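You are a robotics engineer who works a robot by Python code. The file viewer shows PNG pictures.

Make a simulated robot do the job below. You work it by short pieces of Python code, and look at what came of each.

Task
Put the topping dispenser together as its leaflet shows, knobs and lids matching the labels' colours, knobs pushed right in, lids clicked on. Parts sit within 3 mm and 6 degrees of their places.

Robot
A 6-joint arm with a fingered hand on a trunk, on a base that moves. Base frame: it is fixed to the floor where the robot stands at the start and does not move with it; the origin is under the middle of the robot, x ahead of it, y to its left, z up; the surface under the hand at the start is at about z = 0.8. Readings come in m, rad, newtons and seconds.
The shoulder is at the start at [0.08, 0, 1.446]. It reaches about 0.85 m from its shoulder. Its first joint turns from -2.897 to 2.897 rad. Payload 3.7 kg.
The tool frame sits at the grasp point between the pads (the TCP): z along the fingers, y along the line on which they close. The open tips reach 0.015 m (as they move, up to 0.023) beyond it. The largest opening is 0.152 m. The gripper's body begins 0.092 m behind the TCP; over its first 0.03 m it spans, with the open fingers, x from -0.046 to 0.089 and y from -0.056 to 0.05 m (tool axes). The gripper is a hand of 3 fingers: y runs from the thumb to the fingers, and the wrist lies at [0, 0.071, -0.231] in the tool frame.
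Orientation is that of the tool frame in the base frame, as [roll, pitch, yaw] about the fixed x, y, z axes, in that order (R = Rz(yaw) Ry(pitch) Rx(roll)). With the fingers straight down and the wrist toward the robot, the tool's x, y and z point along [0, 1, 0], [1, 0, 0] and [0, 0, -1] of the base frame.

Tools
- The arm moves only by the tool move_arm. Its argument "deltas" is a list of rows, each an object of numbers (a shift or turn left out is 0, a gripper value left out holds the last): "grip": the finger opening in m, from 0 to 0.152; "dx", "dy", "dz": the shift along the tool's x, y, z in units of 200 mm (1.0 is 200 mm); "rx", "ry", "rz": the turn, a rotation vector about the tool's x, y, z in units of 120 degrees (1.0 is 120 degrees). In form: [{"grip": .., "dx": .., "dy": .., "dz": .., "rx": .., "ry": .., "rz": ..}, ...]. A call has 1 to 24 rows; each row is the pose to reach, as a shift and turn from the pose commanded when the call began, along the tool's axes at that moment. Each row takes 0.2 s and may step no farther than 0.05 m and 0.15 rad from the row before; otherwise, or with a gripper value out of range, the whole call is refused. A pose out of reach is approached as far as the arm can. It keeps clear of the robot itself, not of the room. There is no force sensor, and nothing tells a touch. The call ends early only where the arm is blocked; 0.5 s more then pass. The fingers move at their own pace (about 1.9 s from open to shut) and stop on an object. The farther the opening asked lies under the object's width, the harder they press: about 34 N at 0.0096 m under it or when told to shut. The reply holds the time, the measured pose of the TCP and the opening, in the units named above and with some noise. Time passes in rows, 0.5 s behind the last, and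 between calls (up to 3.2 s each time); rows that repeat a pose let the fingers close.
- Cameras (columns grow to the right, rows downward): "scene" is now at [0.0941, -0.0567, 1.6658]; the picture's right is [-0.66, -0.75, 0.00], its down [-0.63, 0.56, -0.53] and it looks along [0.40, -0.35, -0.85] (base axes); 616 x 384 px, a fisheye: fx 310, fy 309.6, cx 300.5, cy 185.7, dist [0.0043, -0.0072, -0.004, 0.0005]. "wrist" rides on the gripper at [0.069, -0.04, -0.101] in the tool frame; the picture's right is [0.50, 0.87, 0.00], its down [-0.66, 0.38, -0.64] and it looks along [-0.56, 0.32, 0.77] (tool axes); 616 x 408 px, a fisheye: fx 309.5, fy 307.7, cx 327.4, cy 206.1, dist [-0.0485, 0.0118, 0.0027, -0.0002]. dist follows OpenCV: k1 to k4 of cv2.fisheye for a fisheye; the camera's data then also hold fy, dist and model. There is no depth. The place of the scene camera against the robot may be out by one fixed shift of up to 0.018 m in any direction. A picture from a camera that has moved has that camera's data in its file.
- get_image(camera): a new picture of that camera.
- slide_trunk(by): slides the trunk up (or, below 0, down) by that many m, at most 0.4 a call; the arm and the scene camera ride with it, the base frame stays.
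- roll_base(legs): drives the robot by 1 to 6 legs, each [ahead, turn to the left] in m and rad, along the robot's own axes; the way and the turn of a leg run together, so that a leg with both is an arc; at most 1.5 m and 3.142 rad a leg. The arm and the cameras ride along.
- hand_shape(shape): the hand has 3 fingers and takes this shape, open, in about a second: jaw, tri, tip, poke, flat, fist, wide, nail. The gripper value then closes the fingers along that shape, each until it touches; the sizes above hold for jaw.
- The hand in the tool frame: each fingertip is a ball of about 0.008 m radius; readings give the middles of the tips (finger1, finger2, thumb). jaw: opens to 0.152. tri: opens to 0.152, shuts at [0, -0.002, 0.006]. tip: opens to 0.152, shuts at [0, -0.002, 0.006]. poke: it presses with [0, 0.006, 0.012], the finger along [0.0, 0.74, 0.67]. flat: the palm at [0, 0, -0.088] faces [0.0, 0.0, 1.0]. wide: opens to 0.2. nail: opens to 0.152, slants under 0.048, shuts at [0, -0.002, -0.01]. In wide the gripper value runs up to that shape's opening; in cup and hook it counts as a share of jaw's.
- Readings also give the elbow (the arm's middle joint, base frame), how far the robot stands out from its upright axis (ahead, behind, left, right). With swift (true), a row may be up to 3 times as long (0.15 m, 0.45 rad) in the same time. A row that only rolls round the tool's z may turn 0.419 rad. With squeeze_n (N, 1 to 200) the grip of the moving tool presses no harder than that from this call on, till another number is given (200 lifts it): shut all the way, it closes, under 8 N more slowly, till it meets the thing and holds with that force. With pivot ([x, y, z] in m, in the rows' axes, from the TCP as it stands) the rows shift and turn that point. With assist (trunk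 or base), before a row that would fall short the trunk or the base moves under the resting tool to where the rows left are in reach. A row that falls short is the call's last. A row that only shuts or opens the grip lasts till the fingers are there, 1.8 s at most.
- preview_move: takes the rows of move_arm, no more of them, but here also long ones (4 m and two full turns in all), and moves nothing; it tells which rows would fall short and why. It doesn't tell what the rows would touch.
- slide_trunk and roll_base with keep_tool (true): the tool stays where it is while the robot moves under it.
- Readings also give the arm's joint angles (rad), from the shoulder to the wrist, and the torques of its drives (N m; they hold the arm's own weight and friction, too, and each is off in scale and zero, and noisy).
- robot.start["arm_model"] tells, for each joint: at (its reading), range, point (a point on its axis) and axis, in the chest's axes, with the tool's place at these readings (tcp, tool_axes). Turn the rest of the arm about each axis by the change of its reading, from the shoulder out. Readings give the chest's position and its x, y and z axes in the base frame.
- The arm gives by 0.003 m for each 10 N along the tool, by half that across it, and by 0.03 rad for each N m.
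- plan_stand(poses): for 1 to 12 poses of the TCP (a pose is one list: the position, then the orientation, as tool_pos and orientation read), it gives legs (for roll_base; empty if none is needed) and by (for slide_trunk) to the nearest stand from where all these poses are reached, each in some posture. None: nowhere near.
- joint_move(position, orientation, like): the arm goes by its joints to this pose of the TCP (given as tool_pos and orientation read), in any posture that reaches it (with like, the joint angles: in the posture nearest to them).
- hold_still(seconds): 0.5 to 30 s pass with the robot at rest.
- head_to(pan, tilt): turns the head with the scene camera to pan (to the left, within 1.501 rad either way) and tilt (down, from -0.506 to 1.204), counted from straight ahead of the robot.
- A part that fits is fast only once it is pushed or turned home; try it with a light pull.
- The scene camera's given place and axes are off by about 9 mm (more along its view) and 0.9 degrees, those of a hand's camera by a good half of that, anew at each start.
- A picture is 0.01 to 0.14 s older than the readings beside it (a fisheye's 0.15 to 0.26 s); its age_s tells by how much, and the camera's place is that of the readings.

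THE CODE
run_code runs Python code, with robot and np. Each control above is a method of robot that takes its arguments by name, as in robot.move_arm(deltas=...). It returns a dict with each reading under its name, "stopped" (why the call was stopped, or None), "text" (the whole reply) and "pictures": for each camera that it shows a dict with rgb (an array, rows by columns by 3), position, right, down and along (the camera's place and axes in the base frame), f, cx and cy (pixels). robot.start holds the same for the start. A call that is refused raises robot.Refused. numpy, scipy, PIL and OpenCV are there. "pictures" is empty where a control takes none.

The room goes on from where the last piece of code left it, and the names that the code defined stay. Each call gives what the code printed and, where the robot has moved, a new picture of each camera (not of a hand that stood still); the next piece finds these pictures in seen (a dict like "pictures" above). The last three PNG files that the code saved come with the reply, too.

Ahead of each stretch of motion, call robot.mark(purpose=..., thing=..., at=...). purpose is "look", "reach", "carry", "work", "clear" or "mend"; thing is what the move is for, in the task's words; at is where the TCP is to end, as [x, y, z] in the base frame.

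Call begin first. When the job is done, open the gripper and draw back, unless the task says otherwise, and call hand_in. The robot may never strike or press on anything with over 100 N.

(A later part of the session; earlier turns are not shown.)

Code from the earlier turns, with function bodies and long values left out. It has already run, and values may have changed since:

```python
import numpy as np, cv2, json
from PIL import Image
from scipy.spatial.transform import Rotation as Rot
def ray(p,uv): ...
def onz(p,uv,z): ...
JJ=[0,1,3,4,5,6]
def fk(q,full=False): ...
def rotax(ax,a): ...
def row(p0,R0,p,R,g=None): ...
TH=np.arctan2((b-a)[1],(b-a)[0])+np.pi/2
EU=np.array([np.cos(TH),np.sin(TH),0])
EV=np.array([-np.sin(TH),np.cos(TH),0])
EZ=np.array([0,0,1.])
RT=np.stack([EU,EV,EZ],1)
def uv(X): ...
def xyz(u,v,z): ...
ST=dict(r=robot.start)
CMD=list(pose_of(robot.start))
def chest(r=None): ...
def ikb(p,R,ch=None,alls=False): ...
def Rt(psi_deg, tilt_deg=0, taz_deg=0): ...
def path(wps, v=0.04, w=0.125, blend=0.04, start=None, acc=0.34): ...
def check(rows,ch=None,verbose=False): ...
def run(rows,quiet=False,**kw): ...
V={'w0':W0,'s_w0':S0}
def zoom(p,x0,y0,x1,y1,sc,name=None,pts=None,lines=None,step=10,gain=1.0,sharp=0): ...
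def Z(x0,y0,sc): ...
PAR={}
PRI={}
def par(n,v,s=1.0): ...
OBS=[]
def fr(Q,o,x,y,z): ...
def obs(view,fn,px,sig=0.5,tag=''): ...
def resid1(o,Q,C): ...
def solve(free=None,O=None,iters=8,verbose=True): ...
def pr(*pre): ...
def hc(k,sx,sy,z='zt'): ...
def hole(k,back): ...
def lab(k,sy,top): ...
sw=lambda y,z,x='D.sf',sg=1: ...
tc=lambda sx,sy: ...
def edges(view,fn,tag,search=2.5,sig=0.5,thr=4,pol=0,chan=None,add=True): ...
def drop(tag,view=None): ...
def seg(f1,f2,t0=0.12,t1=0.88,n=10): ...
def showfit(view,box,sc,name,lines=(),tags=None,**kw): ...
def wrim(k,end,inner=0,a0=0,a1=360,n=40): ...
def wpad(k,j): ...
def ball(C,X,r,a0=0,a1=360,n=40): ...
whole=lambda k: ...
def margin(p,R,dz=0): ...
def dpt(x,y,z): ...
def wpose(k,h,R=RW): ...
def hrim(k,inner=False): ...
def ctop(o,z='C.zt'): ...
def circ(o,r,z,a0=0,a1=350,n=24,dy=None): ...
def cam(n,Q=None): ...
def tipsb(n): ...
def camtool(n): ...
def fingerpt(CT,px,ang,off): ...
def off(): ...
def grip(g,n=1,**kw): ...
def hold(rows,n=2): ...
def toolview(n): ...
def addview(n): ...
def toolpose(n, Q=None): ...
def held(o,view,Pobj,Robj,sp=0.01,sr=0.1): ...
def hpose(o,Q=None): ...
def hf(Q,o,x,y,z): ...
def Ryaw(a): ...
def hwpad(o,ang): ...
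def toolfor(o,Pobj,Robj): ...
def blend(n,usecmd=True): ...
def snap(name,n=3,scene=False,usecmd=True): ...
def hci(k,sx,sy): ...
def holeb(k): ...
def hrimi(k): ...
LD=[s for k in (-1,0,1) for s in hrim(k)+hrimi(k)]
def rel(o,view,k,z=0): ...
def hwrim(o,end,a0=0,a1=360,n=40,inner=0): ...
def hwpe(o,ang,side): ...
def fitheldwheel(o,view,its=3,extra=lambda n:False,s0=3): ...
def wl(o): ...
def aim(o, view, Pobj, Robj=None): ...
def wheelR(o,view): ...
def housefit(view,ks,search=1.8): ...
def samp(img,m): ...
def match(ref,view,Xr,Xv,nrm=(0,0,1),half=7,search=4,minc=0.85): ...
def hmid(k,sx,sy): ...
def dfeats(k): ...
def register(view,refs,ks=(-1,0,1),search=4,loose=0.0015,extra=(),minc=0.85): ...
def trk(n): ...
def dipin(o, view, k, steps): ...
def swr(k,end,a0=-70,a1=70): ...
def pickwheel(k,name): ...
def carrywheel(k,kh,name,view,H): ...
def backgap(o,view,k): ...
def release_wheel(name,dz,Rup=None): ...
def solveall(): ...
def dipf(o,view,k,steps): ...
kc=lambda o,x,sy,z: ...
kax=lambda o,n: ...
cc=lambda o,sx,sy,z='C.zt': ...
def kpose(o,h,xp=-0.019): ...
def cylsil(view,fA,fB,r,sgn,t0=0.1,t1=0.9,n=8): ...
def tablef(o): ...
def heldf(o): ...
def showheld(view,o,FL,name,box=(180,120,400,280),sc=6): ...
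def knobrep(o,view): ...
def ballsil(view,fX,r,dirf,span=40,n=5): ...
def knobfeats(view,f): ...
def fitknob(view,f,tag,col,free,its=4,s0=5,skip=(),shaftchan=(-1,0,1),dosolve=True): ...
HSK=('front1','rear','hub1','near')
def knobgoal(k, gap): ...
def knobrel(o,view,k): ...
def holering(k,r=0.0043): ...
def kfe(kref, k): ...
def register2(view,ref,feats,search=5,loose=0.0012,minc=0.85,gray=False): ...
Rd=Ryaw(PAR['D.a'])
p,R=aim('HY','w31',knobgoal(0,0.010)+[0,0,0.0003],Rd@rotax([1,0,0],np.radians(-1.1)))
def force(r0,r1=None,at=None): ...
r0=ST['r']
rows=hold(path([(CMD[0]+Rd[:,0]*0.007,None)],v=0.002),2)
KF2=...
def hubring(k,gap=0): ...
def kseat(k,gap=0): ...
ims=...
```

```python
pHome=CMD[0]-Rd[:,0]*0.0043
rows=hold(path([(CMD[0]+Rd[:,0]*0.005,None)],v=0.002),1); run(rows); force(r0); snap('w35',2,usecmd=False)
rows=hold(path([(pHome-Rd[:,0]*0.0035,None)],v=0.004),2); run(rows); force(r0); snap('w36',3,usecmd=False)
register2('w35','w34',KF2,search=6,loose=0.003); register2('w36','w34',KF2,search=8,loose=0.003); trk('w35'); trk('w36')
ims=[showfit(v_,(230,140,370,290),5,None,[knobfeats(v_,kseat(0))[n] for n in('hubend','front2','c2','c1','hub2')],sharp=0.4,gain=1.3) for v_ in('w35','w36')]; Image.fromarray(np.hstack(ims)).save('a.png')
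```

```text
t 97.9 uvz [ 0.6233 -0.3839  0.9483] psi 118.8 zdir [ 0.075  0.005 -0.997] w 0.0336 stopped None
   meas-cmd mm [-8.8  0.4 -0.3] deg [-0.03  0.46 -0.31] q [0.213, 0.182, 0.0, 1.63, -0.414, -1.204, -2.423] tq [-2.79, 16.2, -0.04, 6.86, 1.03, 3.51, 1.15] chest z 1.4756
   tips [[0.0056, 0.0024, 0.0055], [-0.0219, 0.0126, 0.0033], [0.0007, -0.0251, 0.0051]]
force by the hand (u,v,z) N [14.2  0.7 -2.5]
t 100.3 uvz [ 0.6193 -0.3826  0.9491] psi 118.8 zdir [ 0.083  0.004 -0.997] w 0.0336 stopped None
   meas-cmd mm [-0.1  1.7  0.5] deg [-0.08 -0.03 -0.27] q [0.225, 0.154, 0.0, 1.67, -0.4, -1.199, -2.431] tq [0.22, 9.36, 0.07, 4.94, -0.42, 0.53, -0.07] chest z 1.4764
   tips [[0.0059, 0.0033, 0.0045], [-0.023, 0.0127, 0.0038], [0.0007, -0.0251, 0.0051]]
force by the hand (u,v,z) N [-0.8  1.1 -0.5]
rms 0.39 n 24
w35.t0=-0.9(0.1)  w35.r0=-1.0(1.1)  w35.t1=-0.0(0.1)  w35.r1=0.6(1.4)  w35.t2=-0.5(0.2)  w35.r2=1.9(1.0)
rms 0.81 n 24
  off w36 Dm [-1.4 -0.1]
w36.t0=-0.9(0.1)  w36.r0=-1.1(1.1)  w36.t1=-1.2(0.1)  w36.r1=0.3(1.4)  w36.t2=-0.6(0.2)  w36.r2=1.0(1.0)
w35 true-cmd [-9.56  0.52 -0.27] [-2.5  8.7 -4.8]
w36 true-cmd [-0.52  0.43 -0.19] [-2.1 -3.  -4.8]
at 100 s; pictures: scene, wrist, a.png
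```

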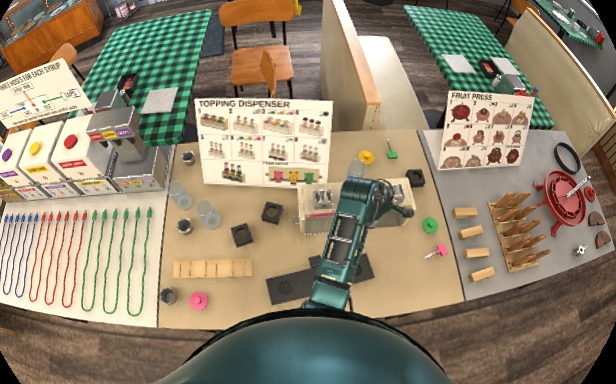

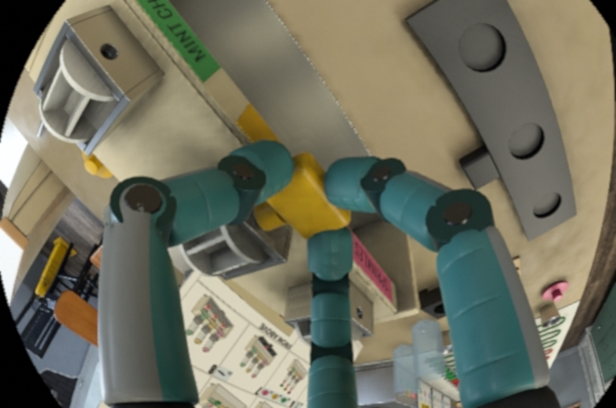

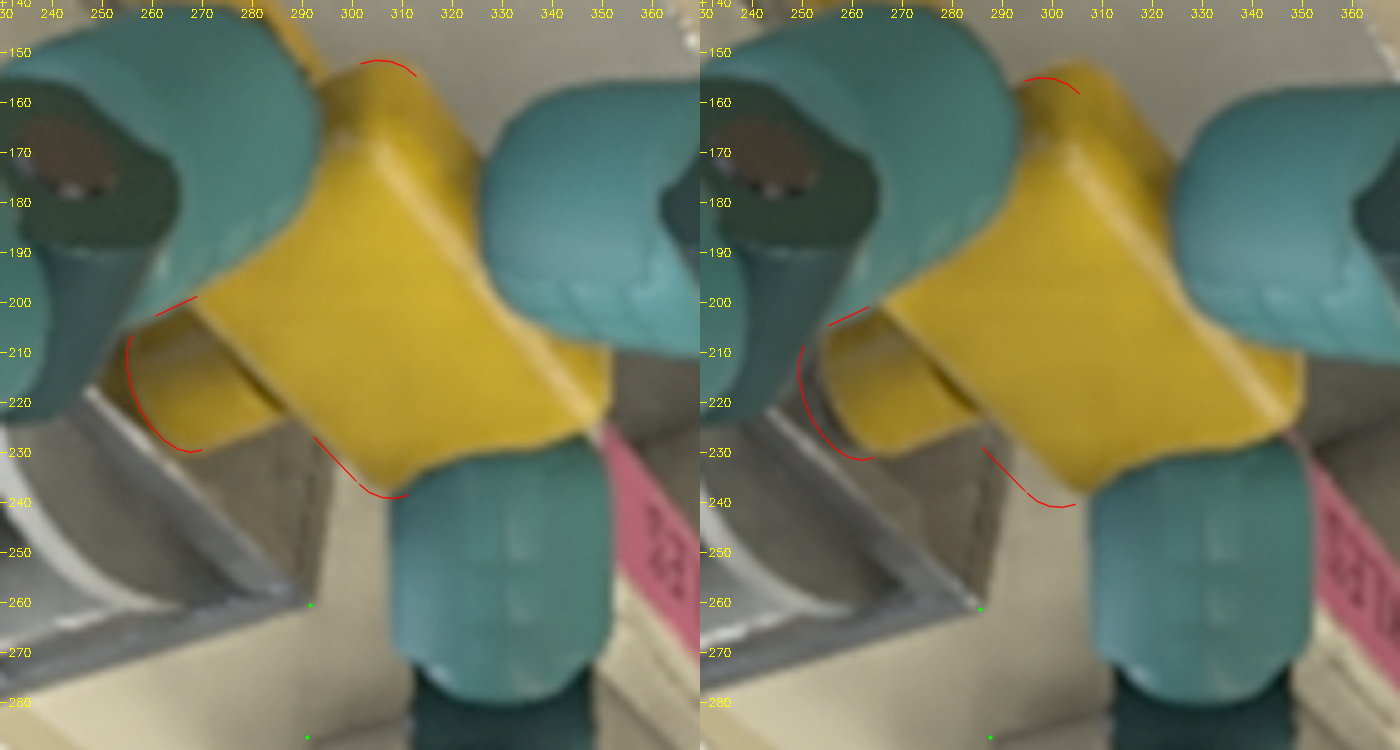

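```python
rows=hold(path([(pHome+Rd[:,0]*0.016,None)],v=0.004),2); run(rows); force(r0); snap('w37',2,usecmd=False)
rows=hold(path([(pHome-Rd[:,0]*0.0015,None)],v=0.004),2); run(rows); force(r0); snap('w38',3,usecmd=False)
register2('w37','w35',KF2,search=6,loose=0.003); register2('w38','w34',KF2,search=8,loose=0.003); trk('w37'); trk('w38')
ims=[showfit(v_,(230,140,370,290),5,None,[knobfeats(v_,kseat(0))[n] for n in('hubend','front2','c2','c1','hub2')],sharp=0.4,gain=1.3) for v_ in('w37','w38')]; Image.fromarray(np.hstack(ims)).save('a.png')
```

```text
t 102.4 uvz [ 0.6229 -0.383   0.9479] psi 118.7 zdir [ 0.066  0.004 -0.998] w 0.0339 stopped None
   meas-cmd mm [-15.9   1.4  -0.7] deg [-0.1   0.94 -0.41] q [0.209, 0.194, 0.0, 1.611, -0.417, -1.206, -2.419] tq [-4.33, 20.23, -0.43, 8.0, 1.99, 5.49, 1.93] chest z 1.4749
   tips [[0.0057, 0.0042, 0.0039], [-0.0219, 0.0129, 0.0055], [0.0007, -0.0251, 0.0051]]
force by the hand (u,v,z) N [24.2  0.  -4.9]
t 104.5 uvz [ 0.622  -0.3833  0.9492] psi 118.9 zdir [ 0.089  0.005 -0.996] w 0.0334 stopped None
   meas-cmd mm [0.7 1.  0.6] deg [-0.04 -0.34 -0.22] q [0.225, 0.161, 0.0, 1.662, -0.398, -1.196, -2.431] tq [0.61, 9.95, -0.17, 5.17, -0.69, 0.8, -0.13] chest z 1.4768
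   tips [[0.0049, 0.0033, 0.0034], [-0.0228, 0.0131, 0.005], [0.0, -0.0262, 0.004]]
force by the hand (u,v,z) N [-0.3 -0.5 -0.4]
rms 0.36 n 24
w37.t0=-0.9(0.1)  w37.r0=-0.3(1.1)  w37.t1=-1.1(0.1)  w37.r1=0.3(1.4)  w37.t2=0.3(0.2)  w37.r2=1.0(1.0)
rms 0.32 n 24
w38.t0=-1.4(0.1)  w38.r0=-1.4(1.1)  w38.t1=-0.8(0.1)  w38.r1=0.3(1.4)  w38.t2=-0.4(0.2)  w38.r2=1.3(1.0)
w37 true-cmd [-15.77   0.66  -0.17] [-1.4 15.3 -6.6]
w38 true-cmd [0.2  0.24 0.31] [-1.5 -5.5 -3.4]
at 105 s; pictures: scene, wrist, a.png
```

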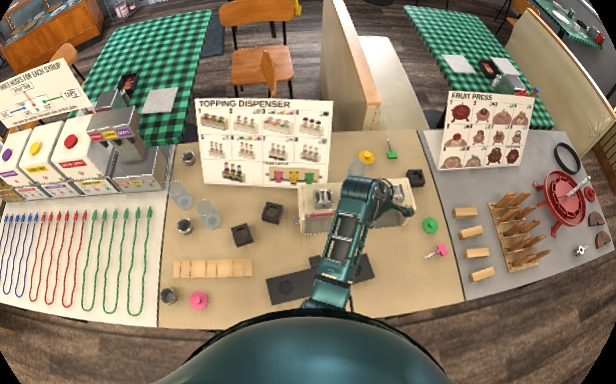

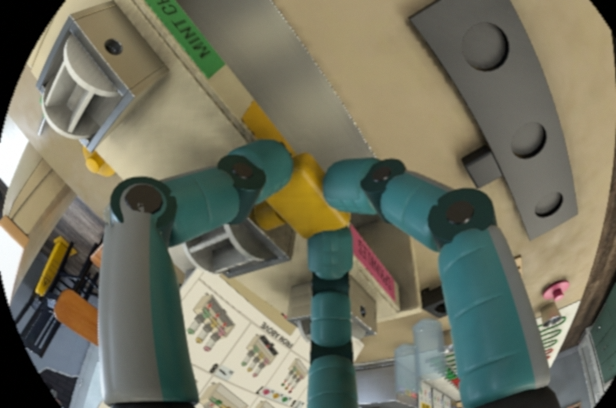

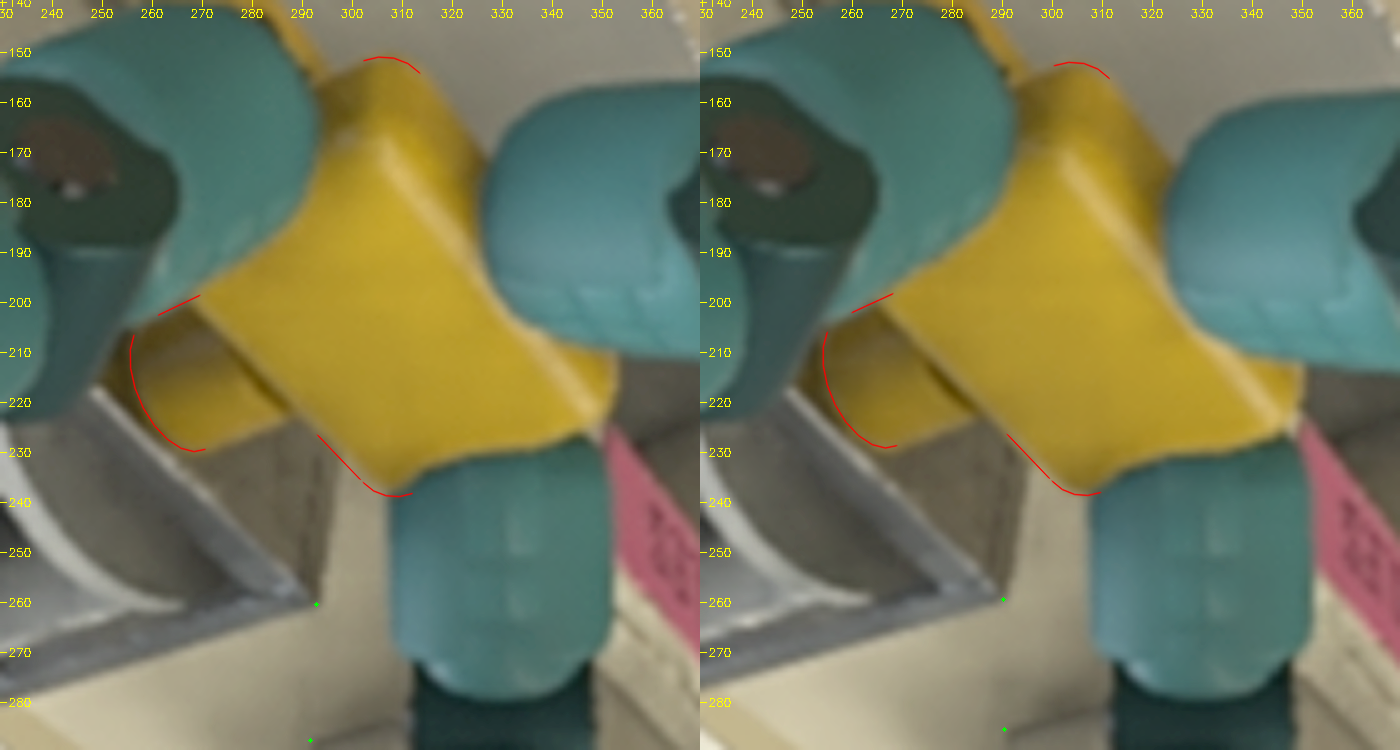

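```python
rows=hold(path([(pHome-Rd[:,0]*0.004,None)],v=0.002),2); run(rows); force(r0); snap('w39',3,usecmd=False)
register2('w39','w38',KF2,search=8,loose=0.003); trk('w39')
showfit('w39',(230,140,370,290),5,'a.png',[knobfeats('w39',kseat(0))[n] for n in('hubend','front2','c2','c1','hub2')],sharp=0.4,gain=1.3);
```

```text
t 106.2 uvz [ 0.6196 -0.3838  0.949 ] psi 118.9 zdir [ 0.087  0.004 -0.996] w 0.0334 stopped None
   meas-cmd mm [0.8 0.5 0.4] deg [-0.1  -0.24 -0.22] q [0.227, 0.155, 0.0, 1.672, -0.396, -1.199, -2.436] tq [1.33, 9.09, -0.17, 4.88, -0.78, 0.44, -0.16] chest z 1.4768
   tips [[0.0049, 0.0033, 0.0034], [-0.0228, 0.0131, 0.005], [0.0, -0.0262, 0.004]]
force by the hand (u,v,z) N [-1.5 -0.4 -0.8]
rms 0.42 n 24
w39.t0=-0.7(0.1)  w39.r0=0.3(1.1)  w39.t1=-0.7(0.1)  w39.r1=-0.5(1.4)  w39.t2=0.1(0.2)  w39.r2=0.0(1.0)
w39 true-cmd [0.43 0.2  0.73] [-1.  -4.9 -3.8]
at 106 s; pictures: scene, wrist, a.png
```

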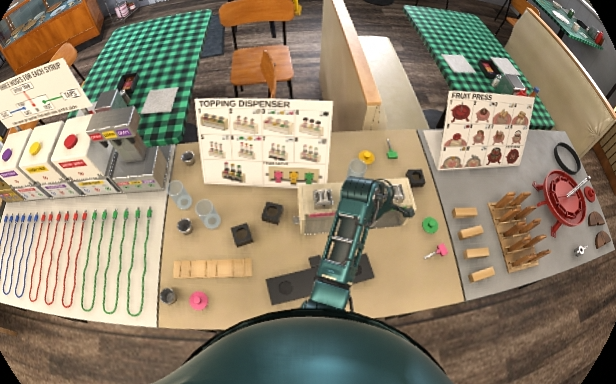

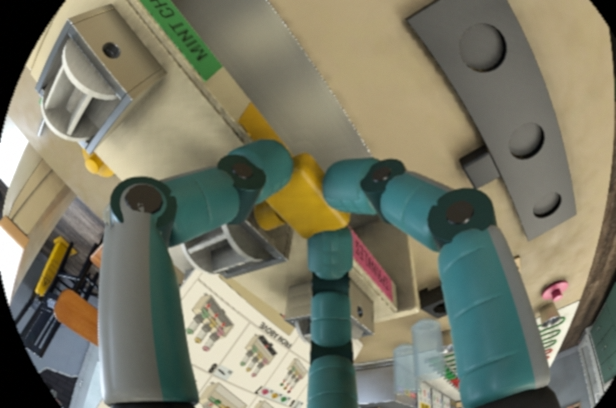

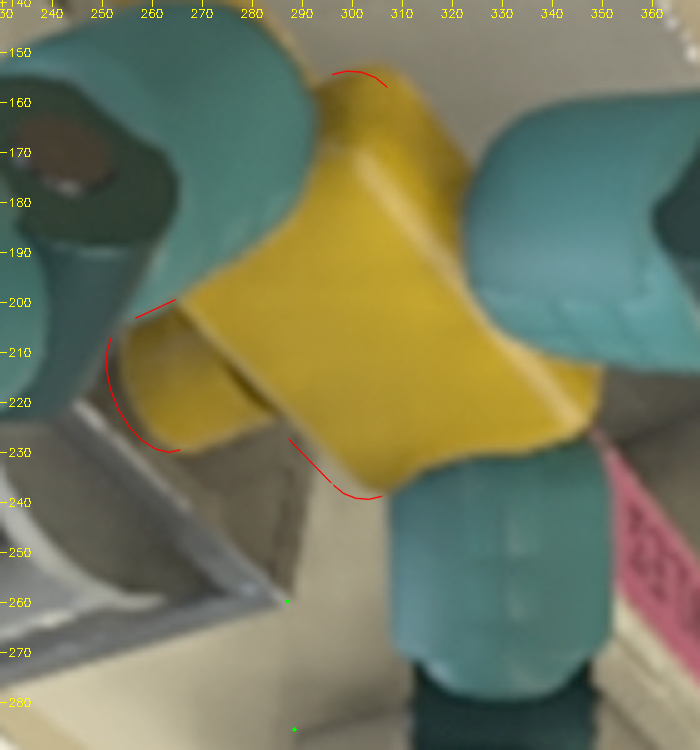

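```python
rows=hold(path([(pHome+Rd[:,0]*0.002,None)],v=0.003),1); run(rows); force(r0)
robot.mark(purpose='clear',thing='yellow knob',at=(CMD[0]+[0,0,0.05]).tolist())
rows=[(CMD[0],CMD[1],0.062)]*2; run(rows,quiet=True)
rows=hold(path([(CMD[0]+[0,0,0.02],None),(CMD[0]+xyz(-0.005,0,0.05),None,0.07)],v=0.02,blend=0.01),1); check(rows); run(rows); snap('w40',4,scene=True)
register2('w40','w31',kfe(0,0),search=8,loose=0.002); trk('w40')
showfit('w40',(150,70,370,260),6,'a.png',list(knobfeats('w40',kseat(0)).values())[:5]+LD,sharp=0.4,gain=1.3);
```

```text
t 107.9 uvz [ 0.6225 -0.3832  0.9502] psi 118.8 zdir [ 0.081  0.003 -0.997] w 0.0326 stopped None
   meas-cmd mm [-2.4  1.2  1.6] deg [-0.14  0.07 -0.27] q [0.22, 0.168, 0.0, 1.656, -0.405, -1.203, -2.429] tq [-0.42, 12.24, -0.4, 5.68, -0.06, 1.49, 0.32] chest z 1.4756
   tips [[0.0046, 0.0025, 0.0039], [-0.0228, 0.0131, 0.005], [0.0005, -0.0245, 0.003]]
force by the hand (u,v,z) N [ 3.9  0.6 -0.5]
rows 7 min margin 0.49 max joint step 0.05 lowest elbow 1.15 end q [ 0.23  0.19  1.82 -0.37 -1.37 -2.51]
t 111.3 uvz [ 0.6205 -0.384   0.9989] psi 118.8 zdir [ 0.089  0.003 -0.996] w 0.0701 stopped None
   meas-cmd mm [0.7 0.4 0.3] deg [-0.17 -0.34 -0.35] q [0.225, 0.188, 0.0, 1.819, -0.38, -1.367, -2.505] tq [-0.44, 9.82, -0.1, 4.28, -0.44, 0.41, -0.05] chest z 1.4759
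   tips [[0.0368, 0.0217, 0.0054], [-0.037, 0.0219, 0.0062], [-0.0004, -0.0428, 0.0061]]
rms 0.74 n 12
w40.t0=0.0(0.2)  w40.r0=-0.4(1.4)  w40.t1=-0.8(0.2)  w40.r1=0.2(1.5)  w40.t2=-1.0(0.4)  w40.r2=0.7(1.2)
w40 true-cmd [ 0.88  0.03 -0.46] [-1.8 -3.4 -3.3]
at 111 s; pictures: scene, wrist, a.png
```

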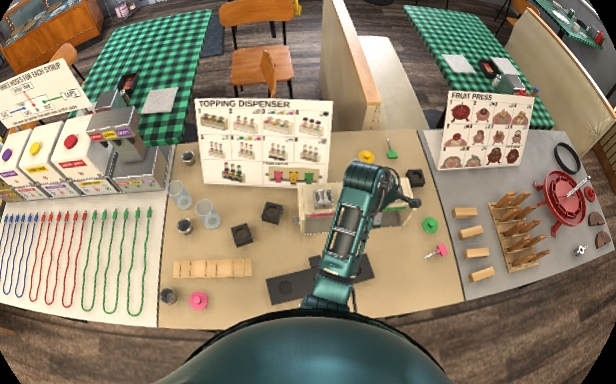

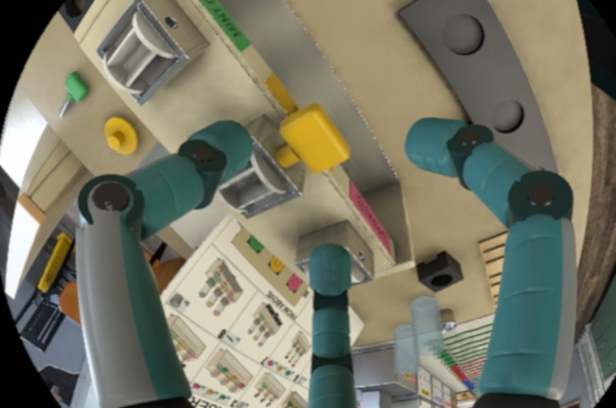

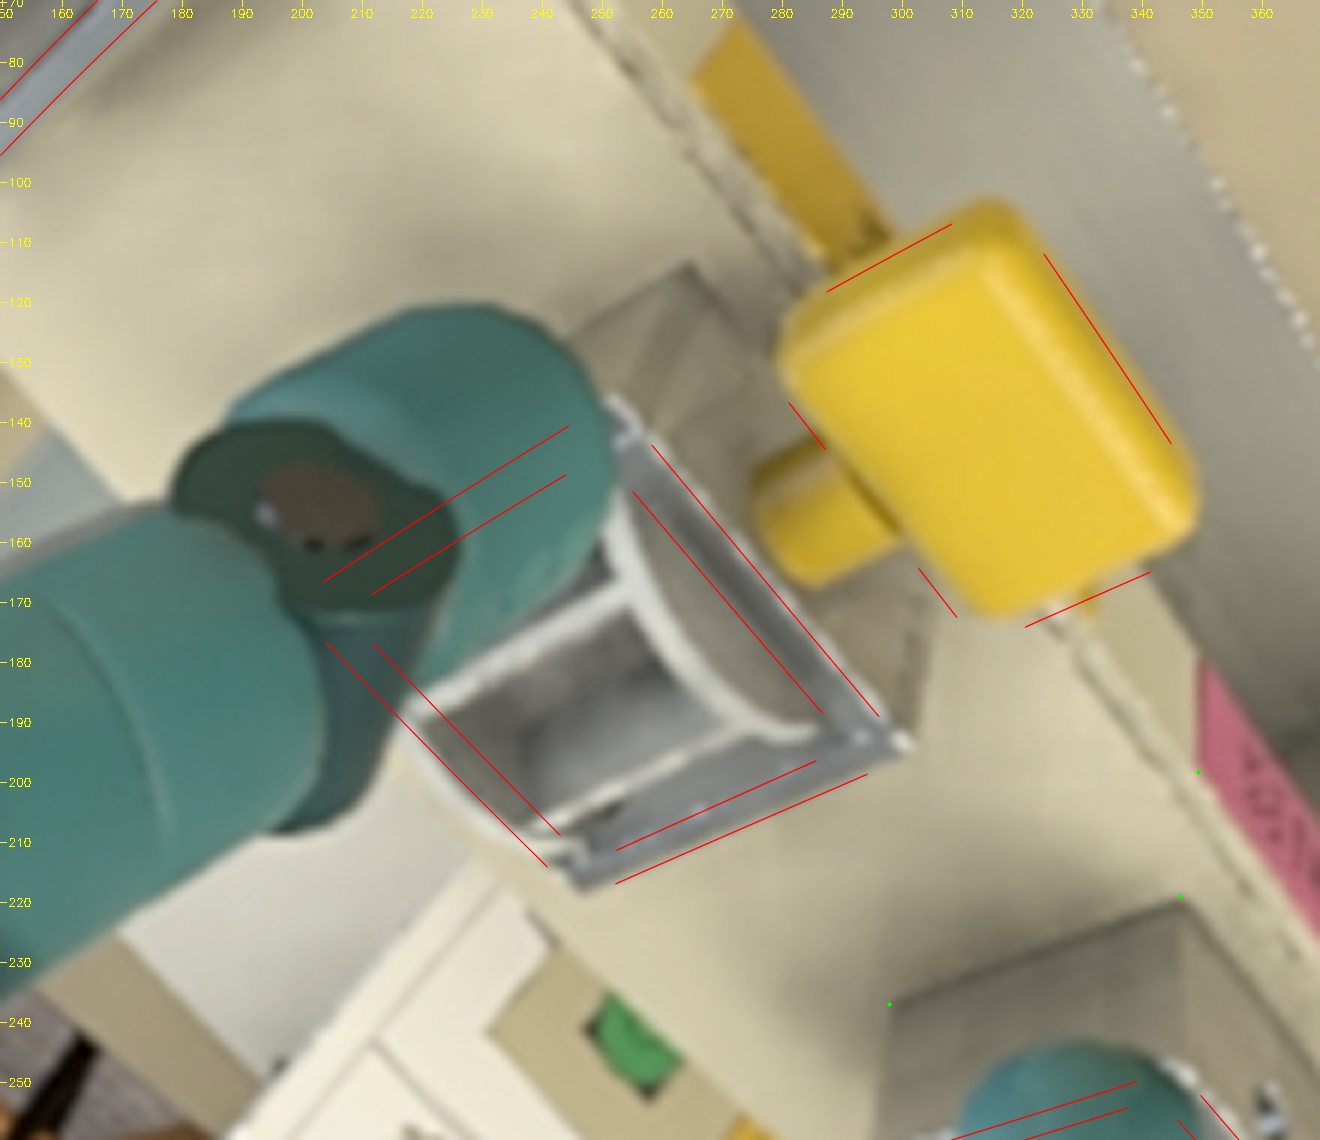

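```python
def seatf(o,k):
    par(o+'.gap',0,0.005); par(o+'.roll',0,0.3); par(o+'.pitch',0,0.02); par(o+'.yaw',0,0.012); par(o+'.dy',0,0.0004); par(o+'.dz',-0.0002,0.0004)
    def f(Q,x,y,z):
        X=np.stack(np.broadcast_arrays(x-Q['K.hl'],y,z),-1)@Rot.from_euler('xyz',[Q[o+'.roll'],Q[o+'.pitch'],Q[o+'.yaw']]).as_matrix().T
        return fr(Q,'D',X[...,0]-Q['D.ha']-Q[o+'.gap'],X[...,1]+k*Q['D.pitch']+Q[o+'.dy'],X[...,2]+Q['D.zh']+Q[o+'.dz'])
    return f
a=Z(150,70,6)
for fn,px in [(hc(0,-1,1),a(916,745)),(hc(0,1,1),a(582,892)),(hc(0,-1,-1),a(608,393)),(hc(0,-1,-1,'zd'),a(688,261))]: obs('w40',fn,px,0.4,'D')
solve(lambda n:n.startswith('w40.'),[o for o in OBS if o['view']=='w40'])
fSY=seatf('SY',0)
FL=fitknob('w40',fSY,'SY','Y',lambda n:n.startswith('SY.'),4,s0=4,skip=('sh1','sh2','tip','near1','rear1')); pr('SY'); print('roll deg',np.degrees(PAR['SY.roll']))
showfit('w40',(240,85,370,200),9,'a.png',FL[:8]+FL[-3:],sharp=0.4,gain=1.1);
```

```text
rms 1.3 n 20
  off w40 D [-0.8  1. ]
rms 0.5 n 64
SY.gap=0.3(0.1)  SY.roll=-77.8(11.3)  SY.pitch=-34.7(9.8)  SY.yaw=5.0(4.7)  SY.dy=-0.0(0.2)  SY.dz=-0.8(0.3)
roll deg -4.455392041783831
at 111 s; pictures: a.png
```

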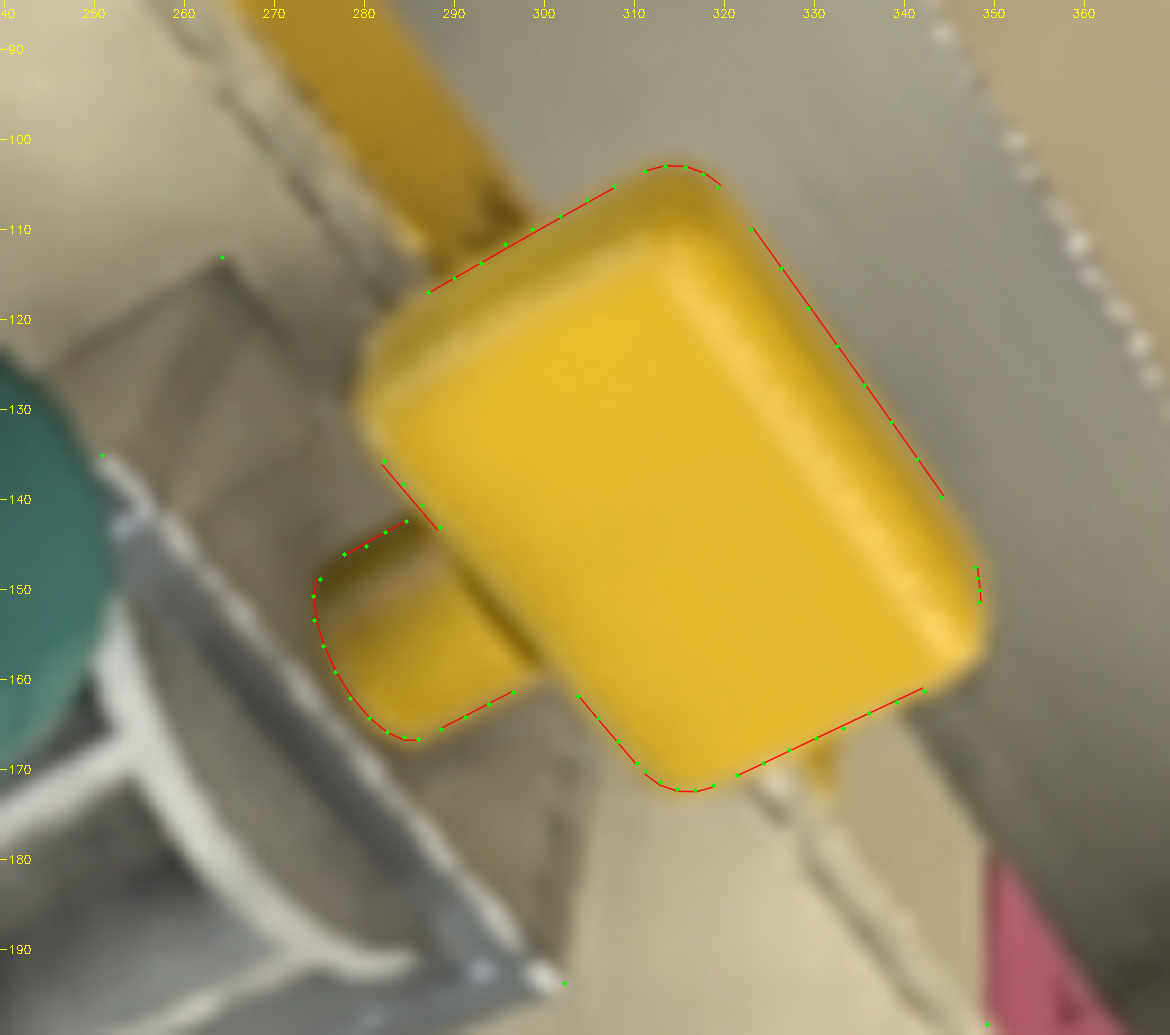

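```python
C0=cam('s_w0'); C2=cam('s_w2'); C4=cam('s_w4')
zoom(V['s_w1'],365,195,450,280,10,'a.png',gain=1.8)
for px in [(378.5,265),(381.5,268),(384,264)]: print('leg foot',uv(onz(C0,px,0)))
print('edge',uv(onz(C0,(214,309),0.8016)),uv(onz(C0,(447,203),0.8016)),uv(onz(C4,(463.5,300.5),0.8016)))
def stand(u,v,hd,z):
    a=np.radians(hd)+TH; return xyz(u,v,z),rotax([0,0,1],a)
def marg(p,R,ch):
    so=ikb(p,R,ch,True); so=[s for s in so if s[0][5]<0 or s[1]>0]; return round(float(max([s[1] for s in so])),2) if so else -9
for u,v in ((0.18,-0.39),(0.2,-0.39),(0.22,-0.38)):
    print('stand',u,v)
    for z in (1.476,1.40,1.32,1.25,1.2,1.15,1.1):
        ch=stand(u,v,-14,z)
        print(z,'KG',marg(*kpose('KG',0,-0.0165),ch),marg(*kpose('KG',0.04,-0.0165),ch),'KP',marg(*kpose('KP',0,-0.0165),ch),marg(*kpose('KP',0.04,-0.0165),ch),'ins',[marg(dpt(x,k*0.105,0.949),Rt(120,3,0),ch) for k in(1,-1) for x in(-0.125,-0.06)],'lidY',marg(xyz(0.89,-0.473,0.825),Rt(165),ch),'CC',marg(xyz(0.795,-0.632,0.825),Rt(118),ch))
```

```text
leg foot [ 0.4092 -0.6575  0.    ]
leg foot [ 0.3852 -0.6642  0.    ]
leg foot [ 0.3994 -0.6899  0.    ]
edge [0.3464 0.1374 0.8016] [ 0.3454 -0.6986  0.8016] [ 0.3497 -0.7038  0.8016]
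stand 0.18 -0.39
1.476 KG -9 -9 KP 0.6 0.45 ins [0.18, 0.28, 0.57, 0.6] lidY -9 CC -9
1.4 KG -9 -9 KP 0.34 0.22 ins [-0.02, 0.08, 0.34, 0.36] lidY -9 CC -9
1.32 KG -9 -9 KP 0.11 0.01 ins [-0.21, -0.1, 0.05, 0.11] lidY -9 CC 0.46
1.25 KG -9 -9 KP -0.07 -0.16 ins [-0.34, -0.24, -0.2, -0.1] lidY 0.1 CC 0.65
1.2 KG -9 -9 KP -0.18 -0.26 ins [-0.39, -0.31, -0.36, -0.24] lidY 0.06 CC 0.58
1.15 KG -9 -9 KP -0.28 -0.34 ins [-0.41, -0.36, -0.48, -0.34] lidY 0.04 CC 0.46
1.1 KG -9 -9 KP -0.35 -0.4 ins [-0.41, -0.39, -0.54, -0.42] lidY 0.03 CC 0.35
stand 0.2 -0.39
1.476 KG -9 -9 KP 0.56 0.41 ins [0.14, 0.25, 0.51, 0.6] lidY -9 CC -9
1.4 KG -9 -9 KP 0.3 0.18 ins [-0.06, 0.05, 0.28, 0.35] lidY -9 CC -9
1.32 KG -9 -9 KP 0.07 -0.03 ins [-0.25, -0.14, 0.04, 0.09] lidY 0.07 CC 0.66
1.25 KG -9 -9 KP -0.11 -0.2 ins [-0.36, -0.27, -0.23, -0.13] lidY 0.07 CC 0.61
1.2 KG -9 -9 KP -0.22 -0.29 ins [-0.41, -0.34, -0.4, -0.27] lidY 0.04 CC 0.53
1.15 KG -9 0.22 KP -0.31 -0.37 ins [-0.41, -0.38, -0.51, -0.39] lidY 0.03 CC 0.4
1.1 KG 0.25 0.3 KP -0.38 -0.42 ins [-0.4, -0.4, -0.57, -0.46] lidY 0.01 CC 0.3
stand 0.22 -0.38
1.476 KG -9 -9 KP 0.52 0.37 ins [0.13, 0.23, 0.46, 0.61] lidY -9 CC -9
1.4 KG -9 -9 KP 0.26 0.14 ins [-0.08, 0.03, 0.22, 0.36] lidY -9 CC 0.24
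1.32 KG -9 -9 KP 0.03 -0.07 ins [-0.27, -0.16, 0.02, 0.08] lidY 0.07 CC 0.67
1.25 KG -9 0.17 KP -0.14 -0.23 ins [-0.38, -0.3, -0.25, -0.16] lidY 0.03 CC 0.56
1.2 KG 0.25 0.43 KP -0.25 -0.33 ins [-0.42, -0.36, -0.44, -0.31] lidY 0.01 CC 0.49
1.15 KG 0.46 0.54 KP -0.34 -0.4 ins [-0.41, -0.4, -0.56, -0.43] lidY -0.0 CC 0.37
1.1 KG 0.55 0.49 KP -0.41 -0.44 ins [-0.37, -0.41, -0.6, -0.5] lidY -0.01 CC 0.26
at 111 s; pictures: a.png
```

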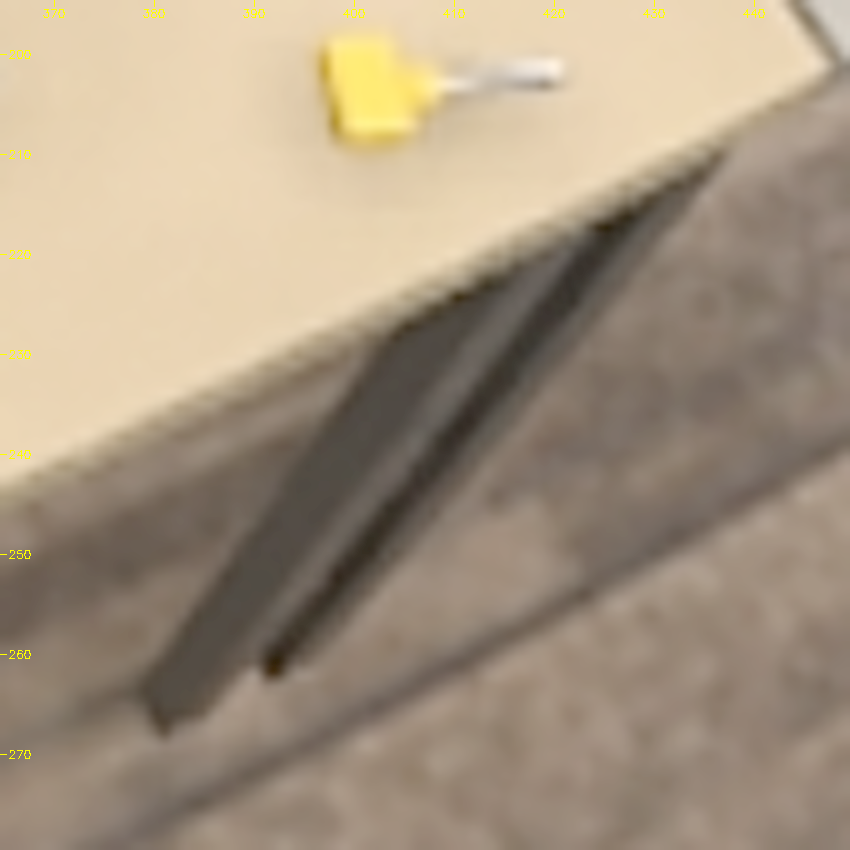

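```python
def robotbox(r,x0,x1,y,z):
    c,A=chest(r); c=c*[1,1,0]; t=np.linspace(0,1,15)[:,None]; P=[c+A@np.array(p) for p in((x0,-y,z),(x1,-y,z),(x1,y,z),(x0,y,z),(x0,-y,z))]
    return np.vstack([P[i]*(1-t)+P[i+1]*t for i in range(4)])
def robotcirc(r,rad,z):
    c,A=chest(r); a=np.linspace(0,2*np.pi,60); return np.stack([c[0]+rad*np.cos(a),c[1]+rad*np.sin(a),z+0*a],1)
ims=[]
for n,box in (('w0',(40,0,200,110)),('w31',(500,0,616,160)),('w9',(500,0,616,160))):
    im=zoom(cam(n),*box,4,None,gain=2.0,lines=[robotcirc(V[n]['r'],0.268,0.25),(robotcirc(V[n]['r'],0.1,0.8),(0,255,0)),(robotcirc(V[n]['r'],0.1,0.3),(0,255,255))],step=20)
    ims.append(np.pad(im,((0,640-im.shape[0]),(0,5),(0,0))))
Image.fromarray(np.hstack(ims)).save('a.png')
C=cam('w31'); print([uv(onz(C,p,0.8)) for p in[(565,10),(572,40),(590,80),(600,110)]])
```

```text
[array([ 0.3467, -0.3704,  0.8   ]), array([ 0.3468, -0.3409,  0.8   ]), array([ 0.3311, -0.2943,  0.8   ]), array([ 0.3193, -0.2548,  0.8   ])]
at 111 s; pictures: a.png
```

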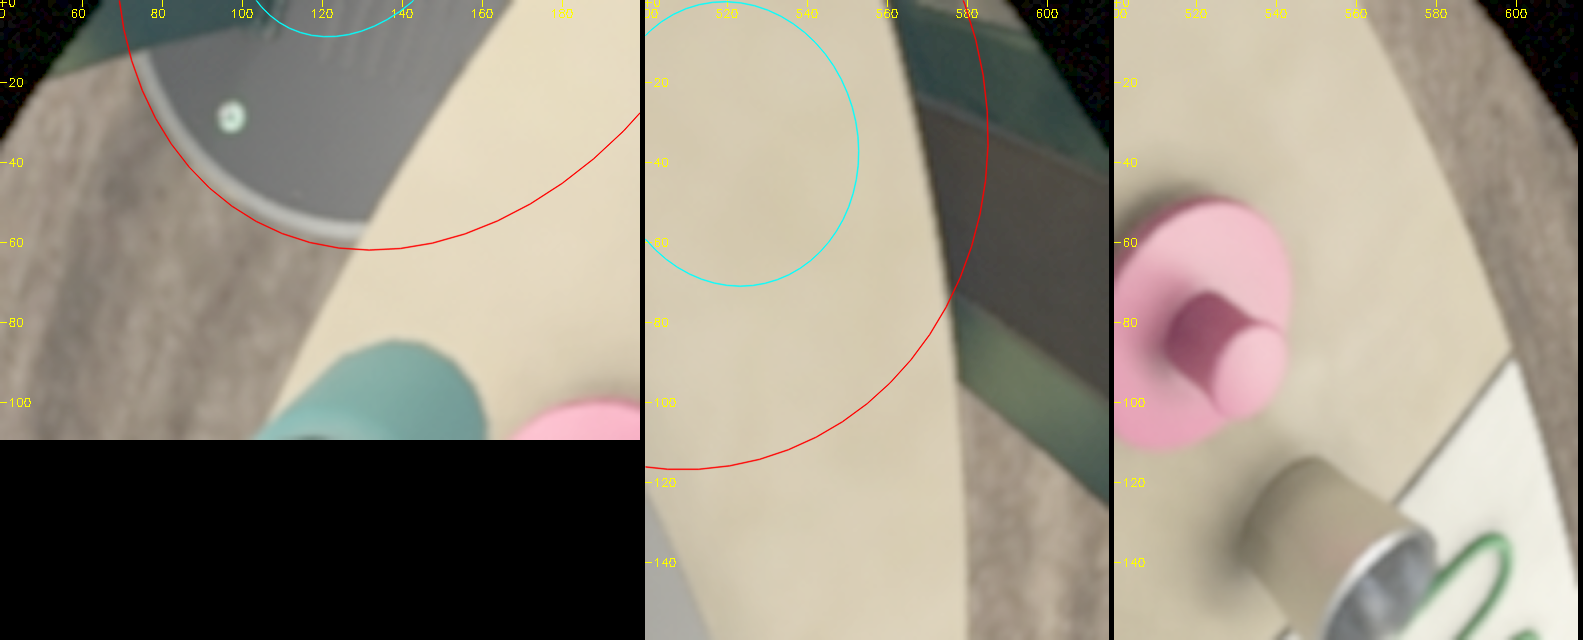

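```python
def rline(n,px):
    C=cam(n); c,A=chest(V[n]['r']); o=A.T@(C['position']-c); d=A.T@ray(C,px)
    return [(x,round(o[1]+d[1]*(x-o[0])/d[0],3),round(C['position'][2]+d[2]*(x-o[0])/d[0],2)) for x in(0.1,0.0,-0.1,-0.2)]
for n,px,nm in [('w31',(579,96),'left edge'),('w31',(615,126),'left edge'),('w31',(577,73),'strip L'),('w31',(614,99),'strip L'),('w31',(568,24),'strip R'),('w31',(614,44),'strip R'),('w0',(54,18),'right edge'),('w0',(100,6),'right edge')]: print(nm,rline(n,px))
zoom(V['w40'],500,0,616,160,5,'a.png',gain=2); zoom(V['w36'],500,0,616,160,5,'b.png',gain=2);
```

```text
left edge [(0.1, np.float64(-0.005), np.float64(0.67)), (0.0, np.float64(0.065), np.float64(0.55)), (-0.1, np.float64(0.135), np.float64(0.42)), (-0.2, np.float64(0.205), np.float64(0.3))]
left edge [(0.1, np.float64(-0.006), np.float64(0.77)), (0.0, np.float64(0.064), np.float64(0.67)), (-0.1, np.float64(0.134), np.float64(0.58)), (-0.2, np.float64(0.204), np.float64(0.48))]
strip L [(0.1, np.float64(-0.041), np.float64(0.67)), (0.0, np.float64(0.017), np.float64(0.54)), (-0.1, np.float64(0.076), np.float64(0.41)), (-0.2, np.float64(0.134), np.float64(0.28))]
strip L [(0.1, np.float64(-0.041), np.float64(0.76)), (0.0, np.float64(0.017), np.float64(0.66)), (-0.1, np.float64(0.076), np.float64(0.56)), (-0.2, np.float64(0.134), np.float64(0.46))]
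strip R [(0.1, np.float64(-0.113), np.float64(0.65)), (0.0, np.float64(-0.079), np.float64(0.51)), (-0.1, np.float64(-0.046), np.float64(0.38)), (-0.2, np.float64(-0.012), np.float64(0.25))]
strip R [(0.1, np.float64(-0.112), np.float64(0.75)), (0.0, np.float64(-0.079), np.float64(0.65)), (-0.1, np.float64(-0.045), np.float64(0.55)), (-0.2, np.float64(-0.011), np.float64(0.45))]
right edge [(0.1, np.float64(-0.043), np.float64(0.63)), (0.0, np.float64(-0.082), np.float64(0.54)), (-0.1, np.float64(-0.121), np.float64(0.44)), (-0.2, np.float64(-0.161), np.float64(0.34))]
right edge [(0.1, np.float64(-0.044), np.float64(0.5)), (0.0, np.float64(-0.084), np.float64(0.37)), (-0.1, np.float64(-0.123), np.float64(0.24)), (-0.2, np.float64(-0.163), np.float64(0.11))]
at 111 s; pictures: a.png, b.png
```

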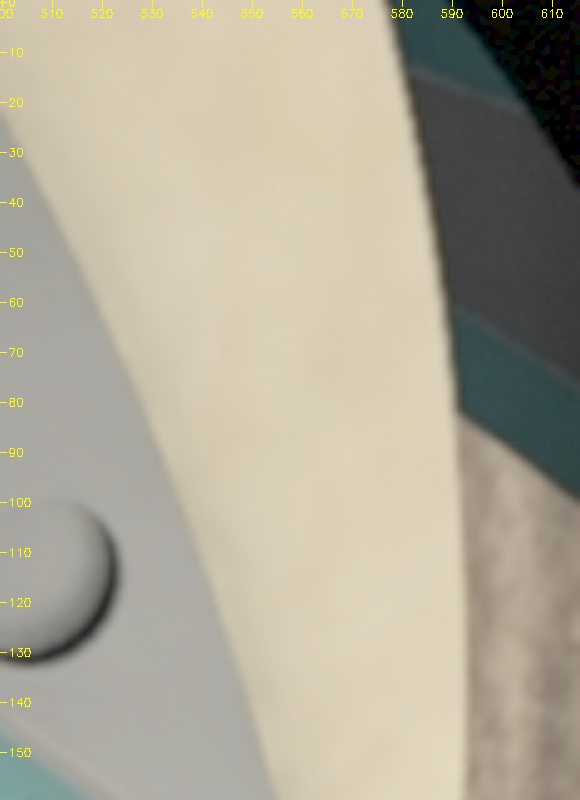

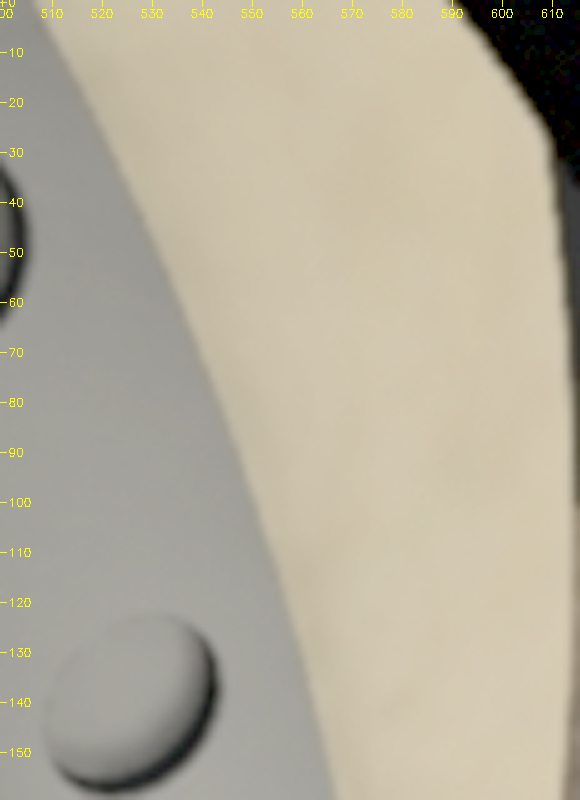

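```python
for u,v in ((0.22,-0.40),(0.24,-0.39),(0.26,-0.38),(0.28,-0.37)):
    print('stand',u,v,'leg',np.hypot(0.378-u,-0.655-v).round(3))
    for z in (1.476,1.40,1.34,1.3,1.26,1.22):
        ch=stand(u,v,-14,z)
        print(z,'KG',marg(*kpose('KG',0,-0.0165),ch),marg(*kpose('KG',0.04,-0.0165),ch),'KP',marg(*kpose('KP',0,-0.0165),ch),marg(*kpose('KP',0.04,-0.0165),ch),'ins',[marg(dpt(x,k*0.105,0.949),Rt(120,2,0),ch) for k in(1,-1) for x in(-0.12,-0.06)],'lidY',marg(xyz(0.89,-0.473,0.825),Rt(150),ch),'CC',marg(xyz(0.795,-0.632,0.825),Rt(118),ch))
```

```text
stand 0.22 -0.4 leg 0.3
1.476 KG -9 -9 KP 0.51 0.37 ins [0.1, 0.2, 0.48, 0.56] lidY -9 CC -9
1.4 KG -9 -9 KP 0.26 0.14 ins [-0.1, -0.0, 0.24, 0.31] lidY -9 CC 0.36
1.34 KG -9 -9 KP 0.09 -0.02 ins [-0.25, -0.14, 0.08, 0.11] lidY 0.24 CC 0.74
1.3 KG -9 -9 KP -0.02 -0.12 ins [-0.33, -0.23, -0.08, -0.02] lidY 0.46 CC 0.66
1.26 KG -9 0.19 KP -0.12 -0.21 ins [-0.39, -0.3, -0.24, -0.15] lidY 0.4 CC 0.6
1.22 KG 0.19 0.42 KP -0.21 -0.29 ins [-0.42, -0.35, -0.37, -0.27] lidY 0.35 CC 0.52
stand 0.24 -0.39 leg 0.299
1.476 KG -9 -9 KP 0.47 0.33 ins [0.08, 0.18, 0.43, 0.58] lidY -9 CC -9
1.4 KG -9 -9 KP 0.22 0.1 ins [-0.13, -0.02, 0.19, 0.32] lidY -9 CC 0.55
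1.34 KG -9 -9 KP 0.05 -0.06 ins [-0.27, -0.17, 0.03, 0.11] lidY 0.48 CC 0.68
1.3 KG -9 0.31 KP -0.06 -0.16 ins [-0.35, -0.25, -0.08, -0.03] lidY 0.4 CC 0.61
1.26 KG 0.31 0.52 KP -0.16 -0.25 ins [-0.41, -0.32, -0.25, -0.17] lidY 0.35 CC 0.55
1.22 KG 0.52 0.63 KP -0.25 -0.33 ins [-0.43, -0.38, -0.41, -0.3] lidY 0.31 CC 0.49
stand 0.26 -0.38 leg 0.299
1.476 KG -9 -9 KP 0.43 0.29 ins [0.06, 0.16, 0.39, 0.54] lidY -9 CC -9
1.4 KG -9 -9 KP 0.18 0.06 ins [-0.15, -0.04, 0.14, 0.3] lidY 0.28 CC 0.69
1.34 KG -9 0.32 KP 0.01 -0.1 ins [-0.3, -0.19, -0.02, 0.12] lidY 0.41 CC 0.63
1.3 KG 0.32 0.56 KP -0.1 -0.2 ins [-0.38, -0.28, -0.12, -0.04] lidY 0.35 CC 0.56
1.26 KG 0.56 0.68 KP -0.2 -0.29 ins [-0.43, -0.35, -0.27, -0.19] lidY 0.31 CC 0.5
1.22 KG 0.68 0.57 KP -0.29 -0.37 ins [-0.44, -0.4, -0.44, -0.33] lidY 0.27 CC 0.45
stand 0.28 -0.37 leg 0.301
1.476 KG -9 -9 KP 0.4 0.26 ins [0.04, 0.14, 0.35, 0.49] lidY -9 CC -9
1.4 KG -9 -9 KP 0.14 0.02 ins [-0.17, -0.06, 0.1, 0.25] lidY 0.48 CC 0.7
1.34 KG 0.25 0.56 KP -0.03 -0.14 ins [-0.32, -0.21, -0.07, 0.1] lidY 0.36 CC 0.57
1.3 KG 0.56 0.73 KP -0.14 -0.24 ins [-0.4, -0.3, -0.17, -0.04] lidY 0.31 CC 0.51
1.26 KG 0.73 0.63 KP -0.24 -0.33 ins [-0.44, -0.37, -0.28, -0.21] lidY 0.27 CC 0.46
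1.22 KG 0.63 0.52 KP -0.33 -0.4 ins [-0.44, -0.41, -0.48, -0.36] lidY 0.23 CC 0.4
at 111 s; pictures: none, as the robot has not moved
```

```python
def preview(poses):
    r=robot.preview_move(deltas=[row(CMD[0],CMD[1],p,R) for p,R in poses]); print(r['would fall short'] if 'would fall short' in r else r['text'])
def tohere(p,R,ch):
    c,A=chest(); return c+A@(ch[1].T@(p-ch[0])),A@ch[1].T@R
for u,v in((0.25,-0.385),(0.22,-0.39)):
    ch=stand(u,v,-14,1.476)
    ps=[tohere(dpt(x,k*0.105,0.949),Rt(120,t,0),ch) for k,x,t in((-1,-0.06,2),(-1,-0.12,2),(1,-0.12,2),(1,-0.12,0),(1,-0.06,0))]
    print([np.round(ikb(*p)[0][0][JJ],2) if ikb(*p) else None for p in ps]); preview(ps)
```

```text
[array([-0.15, -0.13,  2.  , -0.56, -1.42, -2.22]), array([-0.13, -0.31,  2.15, -0.55, -1.38, -2.23]), array([-1.02, -0.08,  1.95, -0.76, -1.94, -1.57]), array([-1.  , -0.06,  1.94, -0.74, -1.95, -1.6 ]), array([-0.87,  0.07,  1.79, -0.73, -1.85, -1.69])]
every row is in reach
fingertips at the last pose, as now bent (base frame): [[0.457, -0.184, 0.943], [0.528, -0.164, 0.943], [0.51, -0.235, 0.943]]
[array([-0.18, -0.04,  1.92, -0.57, -1.43, -2.2 ]), array([-0.16, -0.22,  2.08, -0.56, -1.42, -2.21]), array([-0.96, -0.01,  1.87, -0.75, -1.9 , -1.61]), array([-0.94,  0.01,  1.86, -0.74, -1.91, -1.64]), array([-0.83,  0.15,  1.69, -0.72, -1.81, -1.7 ])]
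every row is in reach
fingertips at the last pose, as now bent (base frame): [[0.487, -0.186, 0.943], [0.558, -0.166, 0.943], [0.54, -0.238, 0.943]]
at 111 s; pictures: scene, wrist
```

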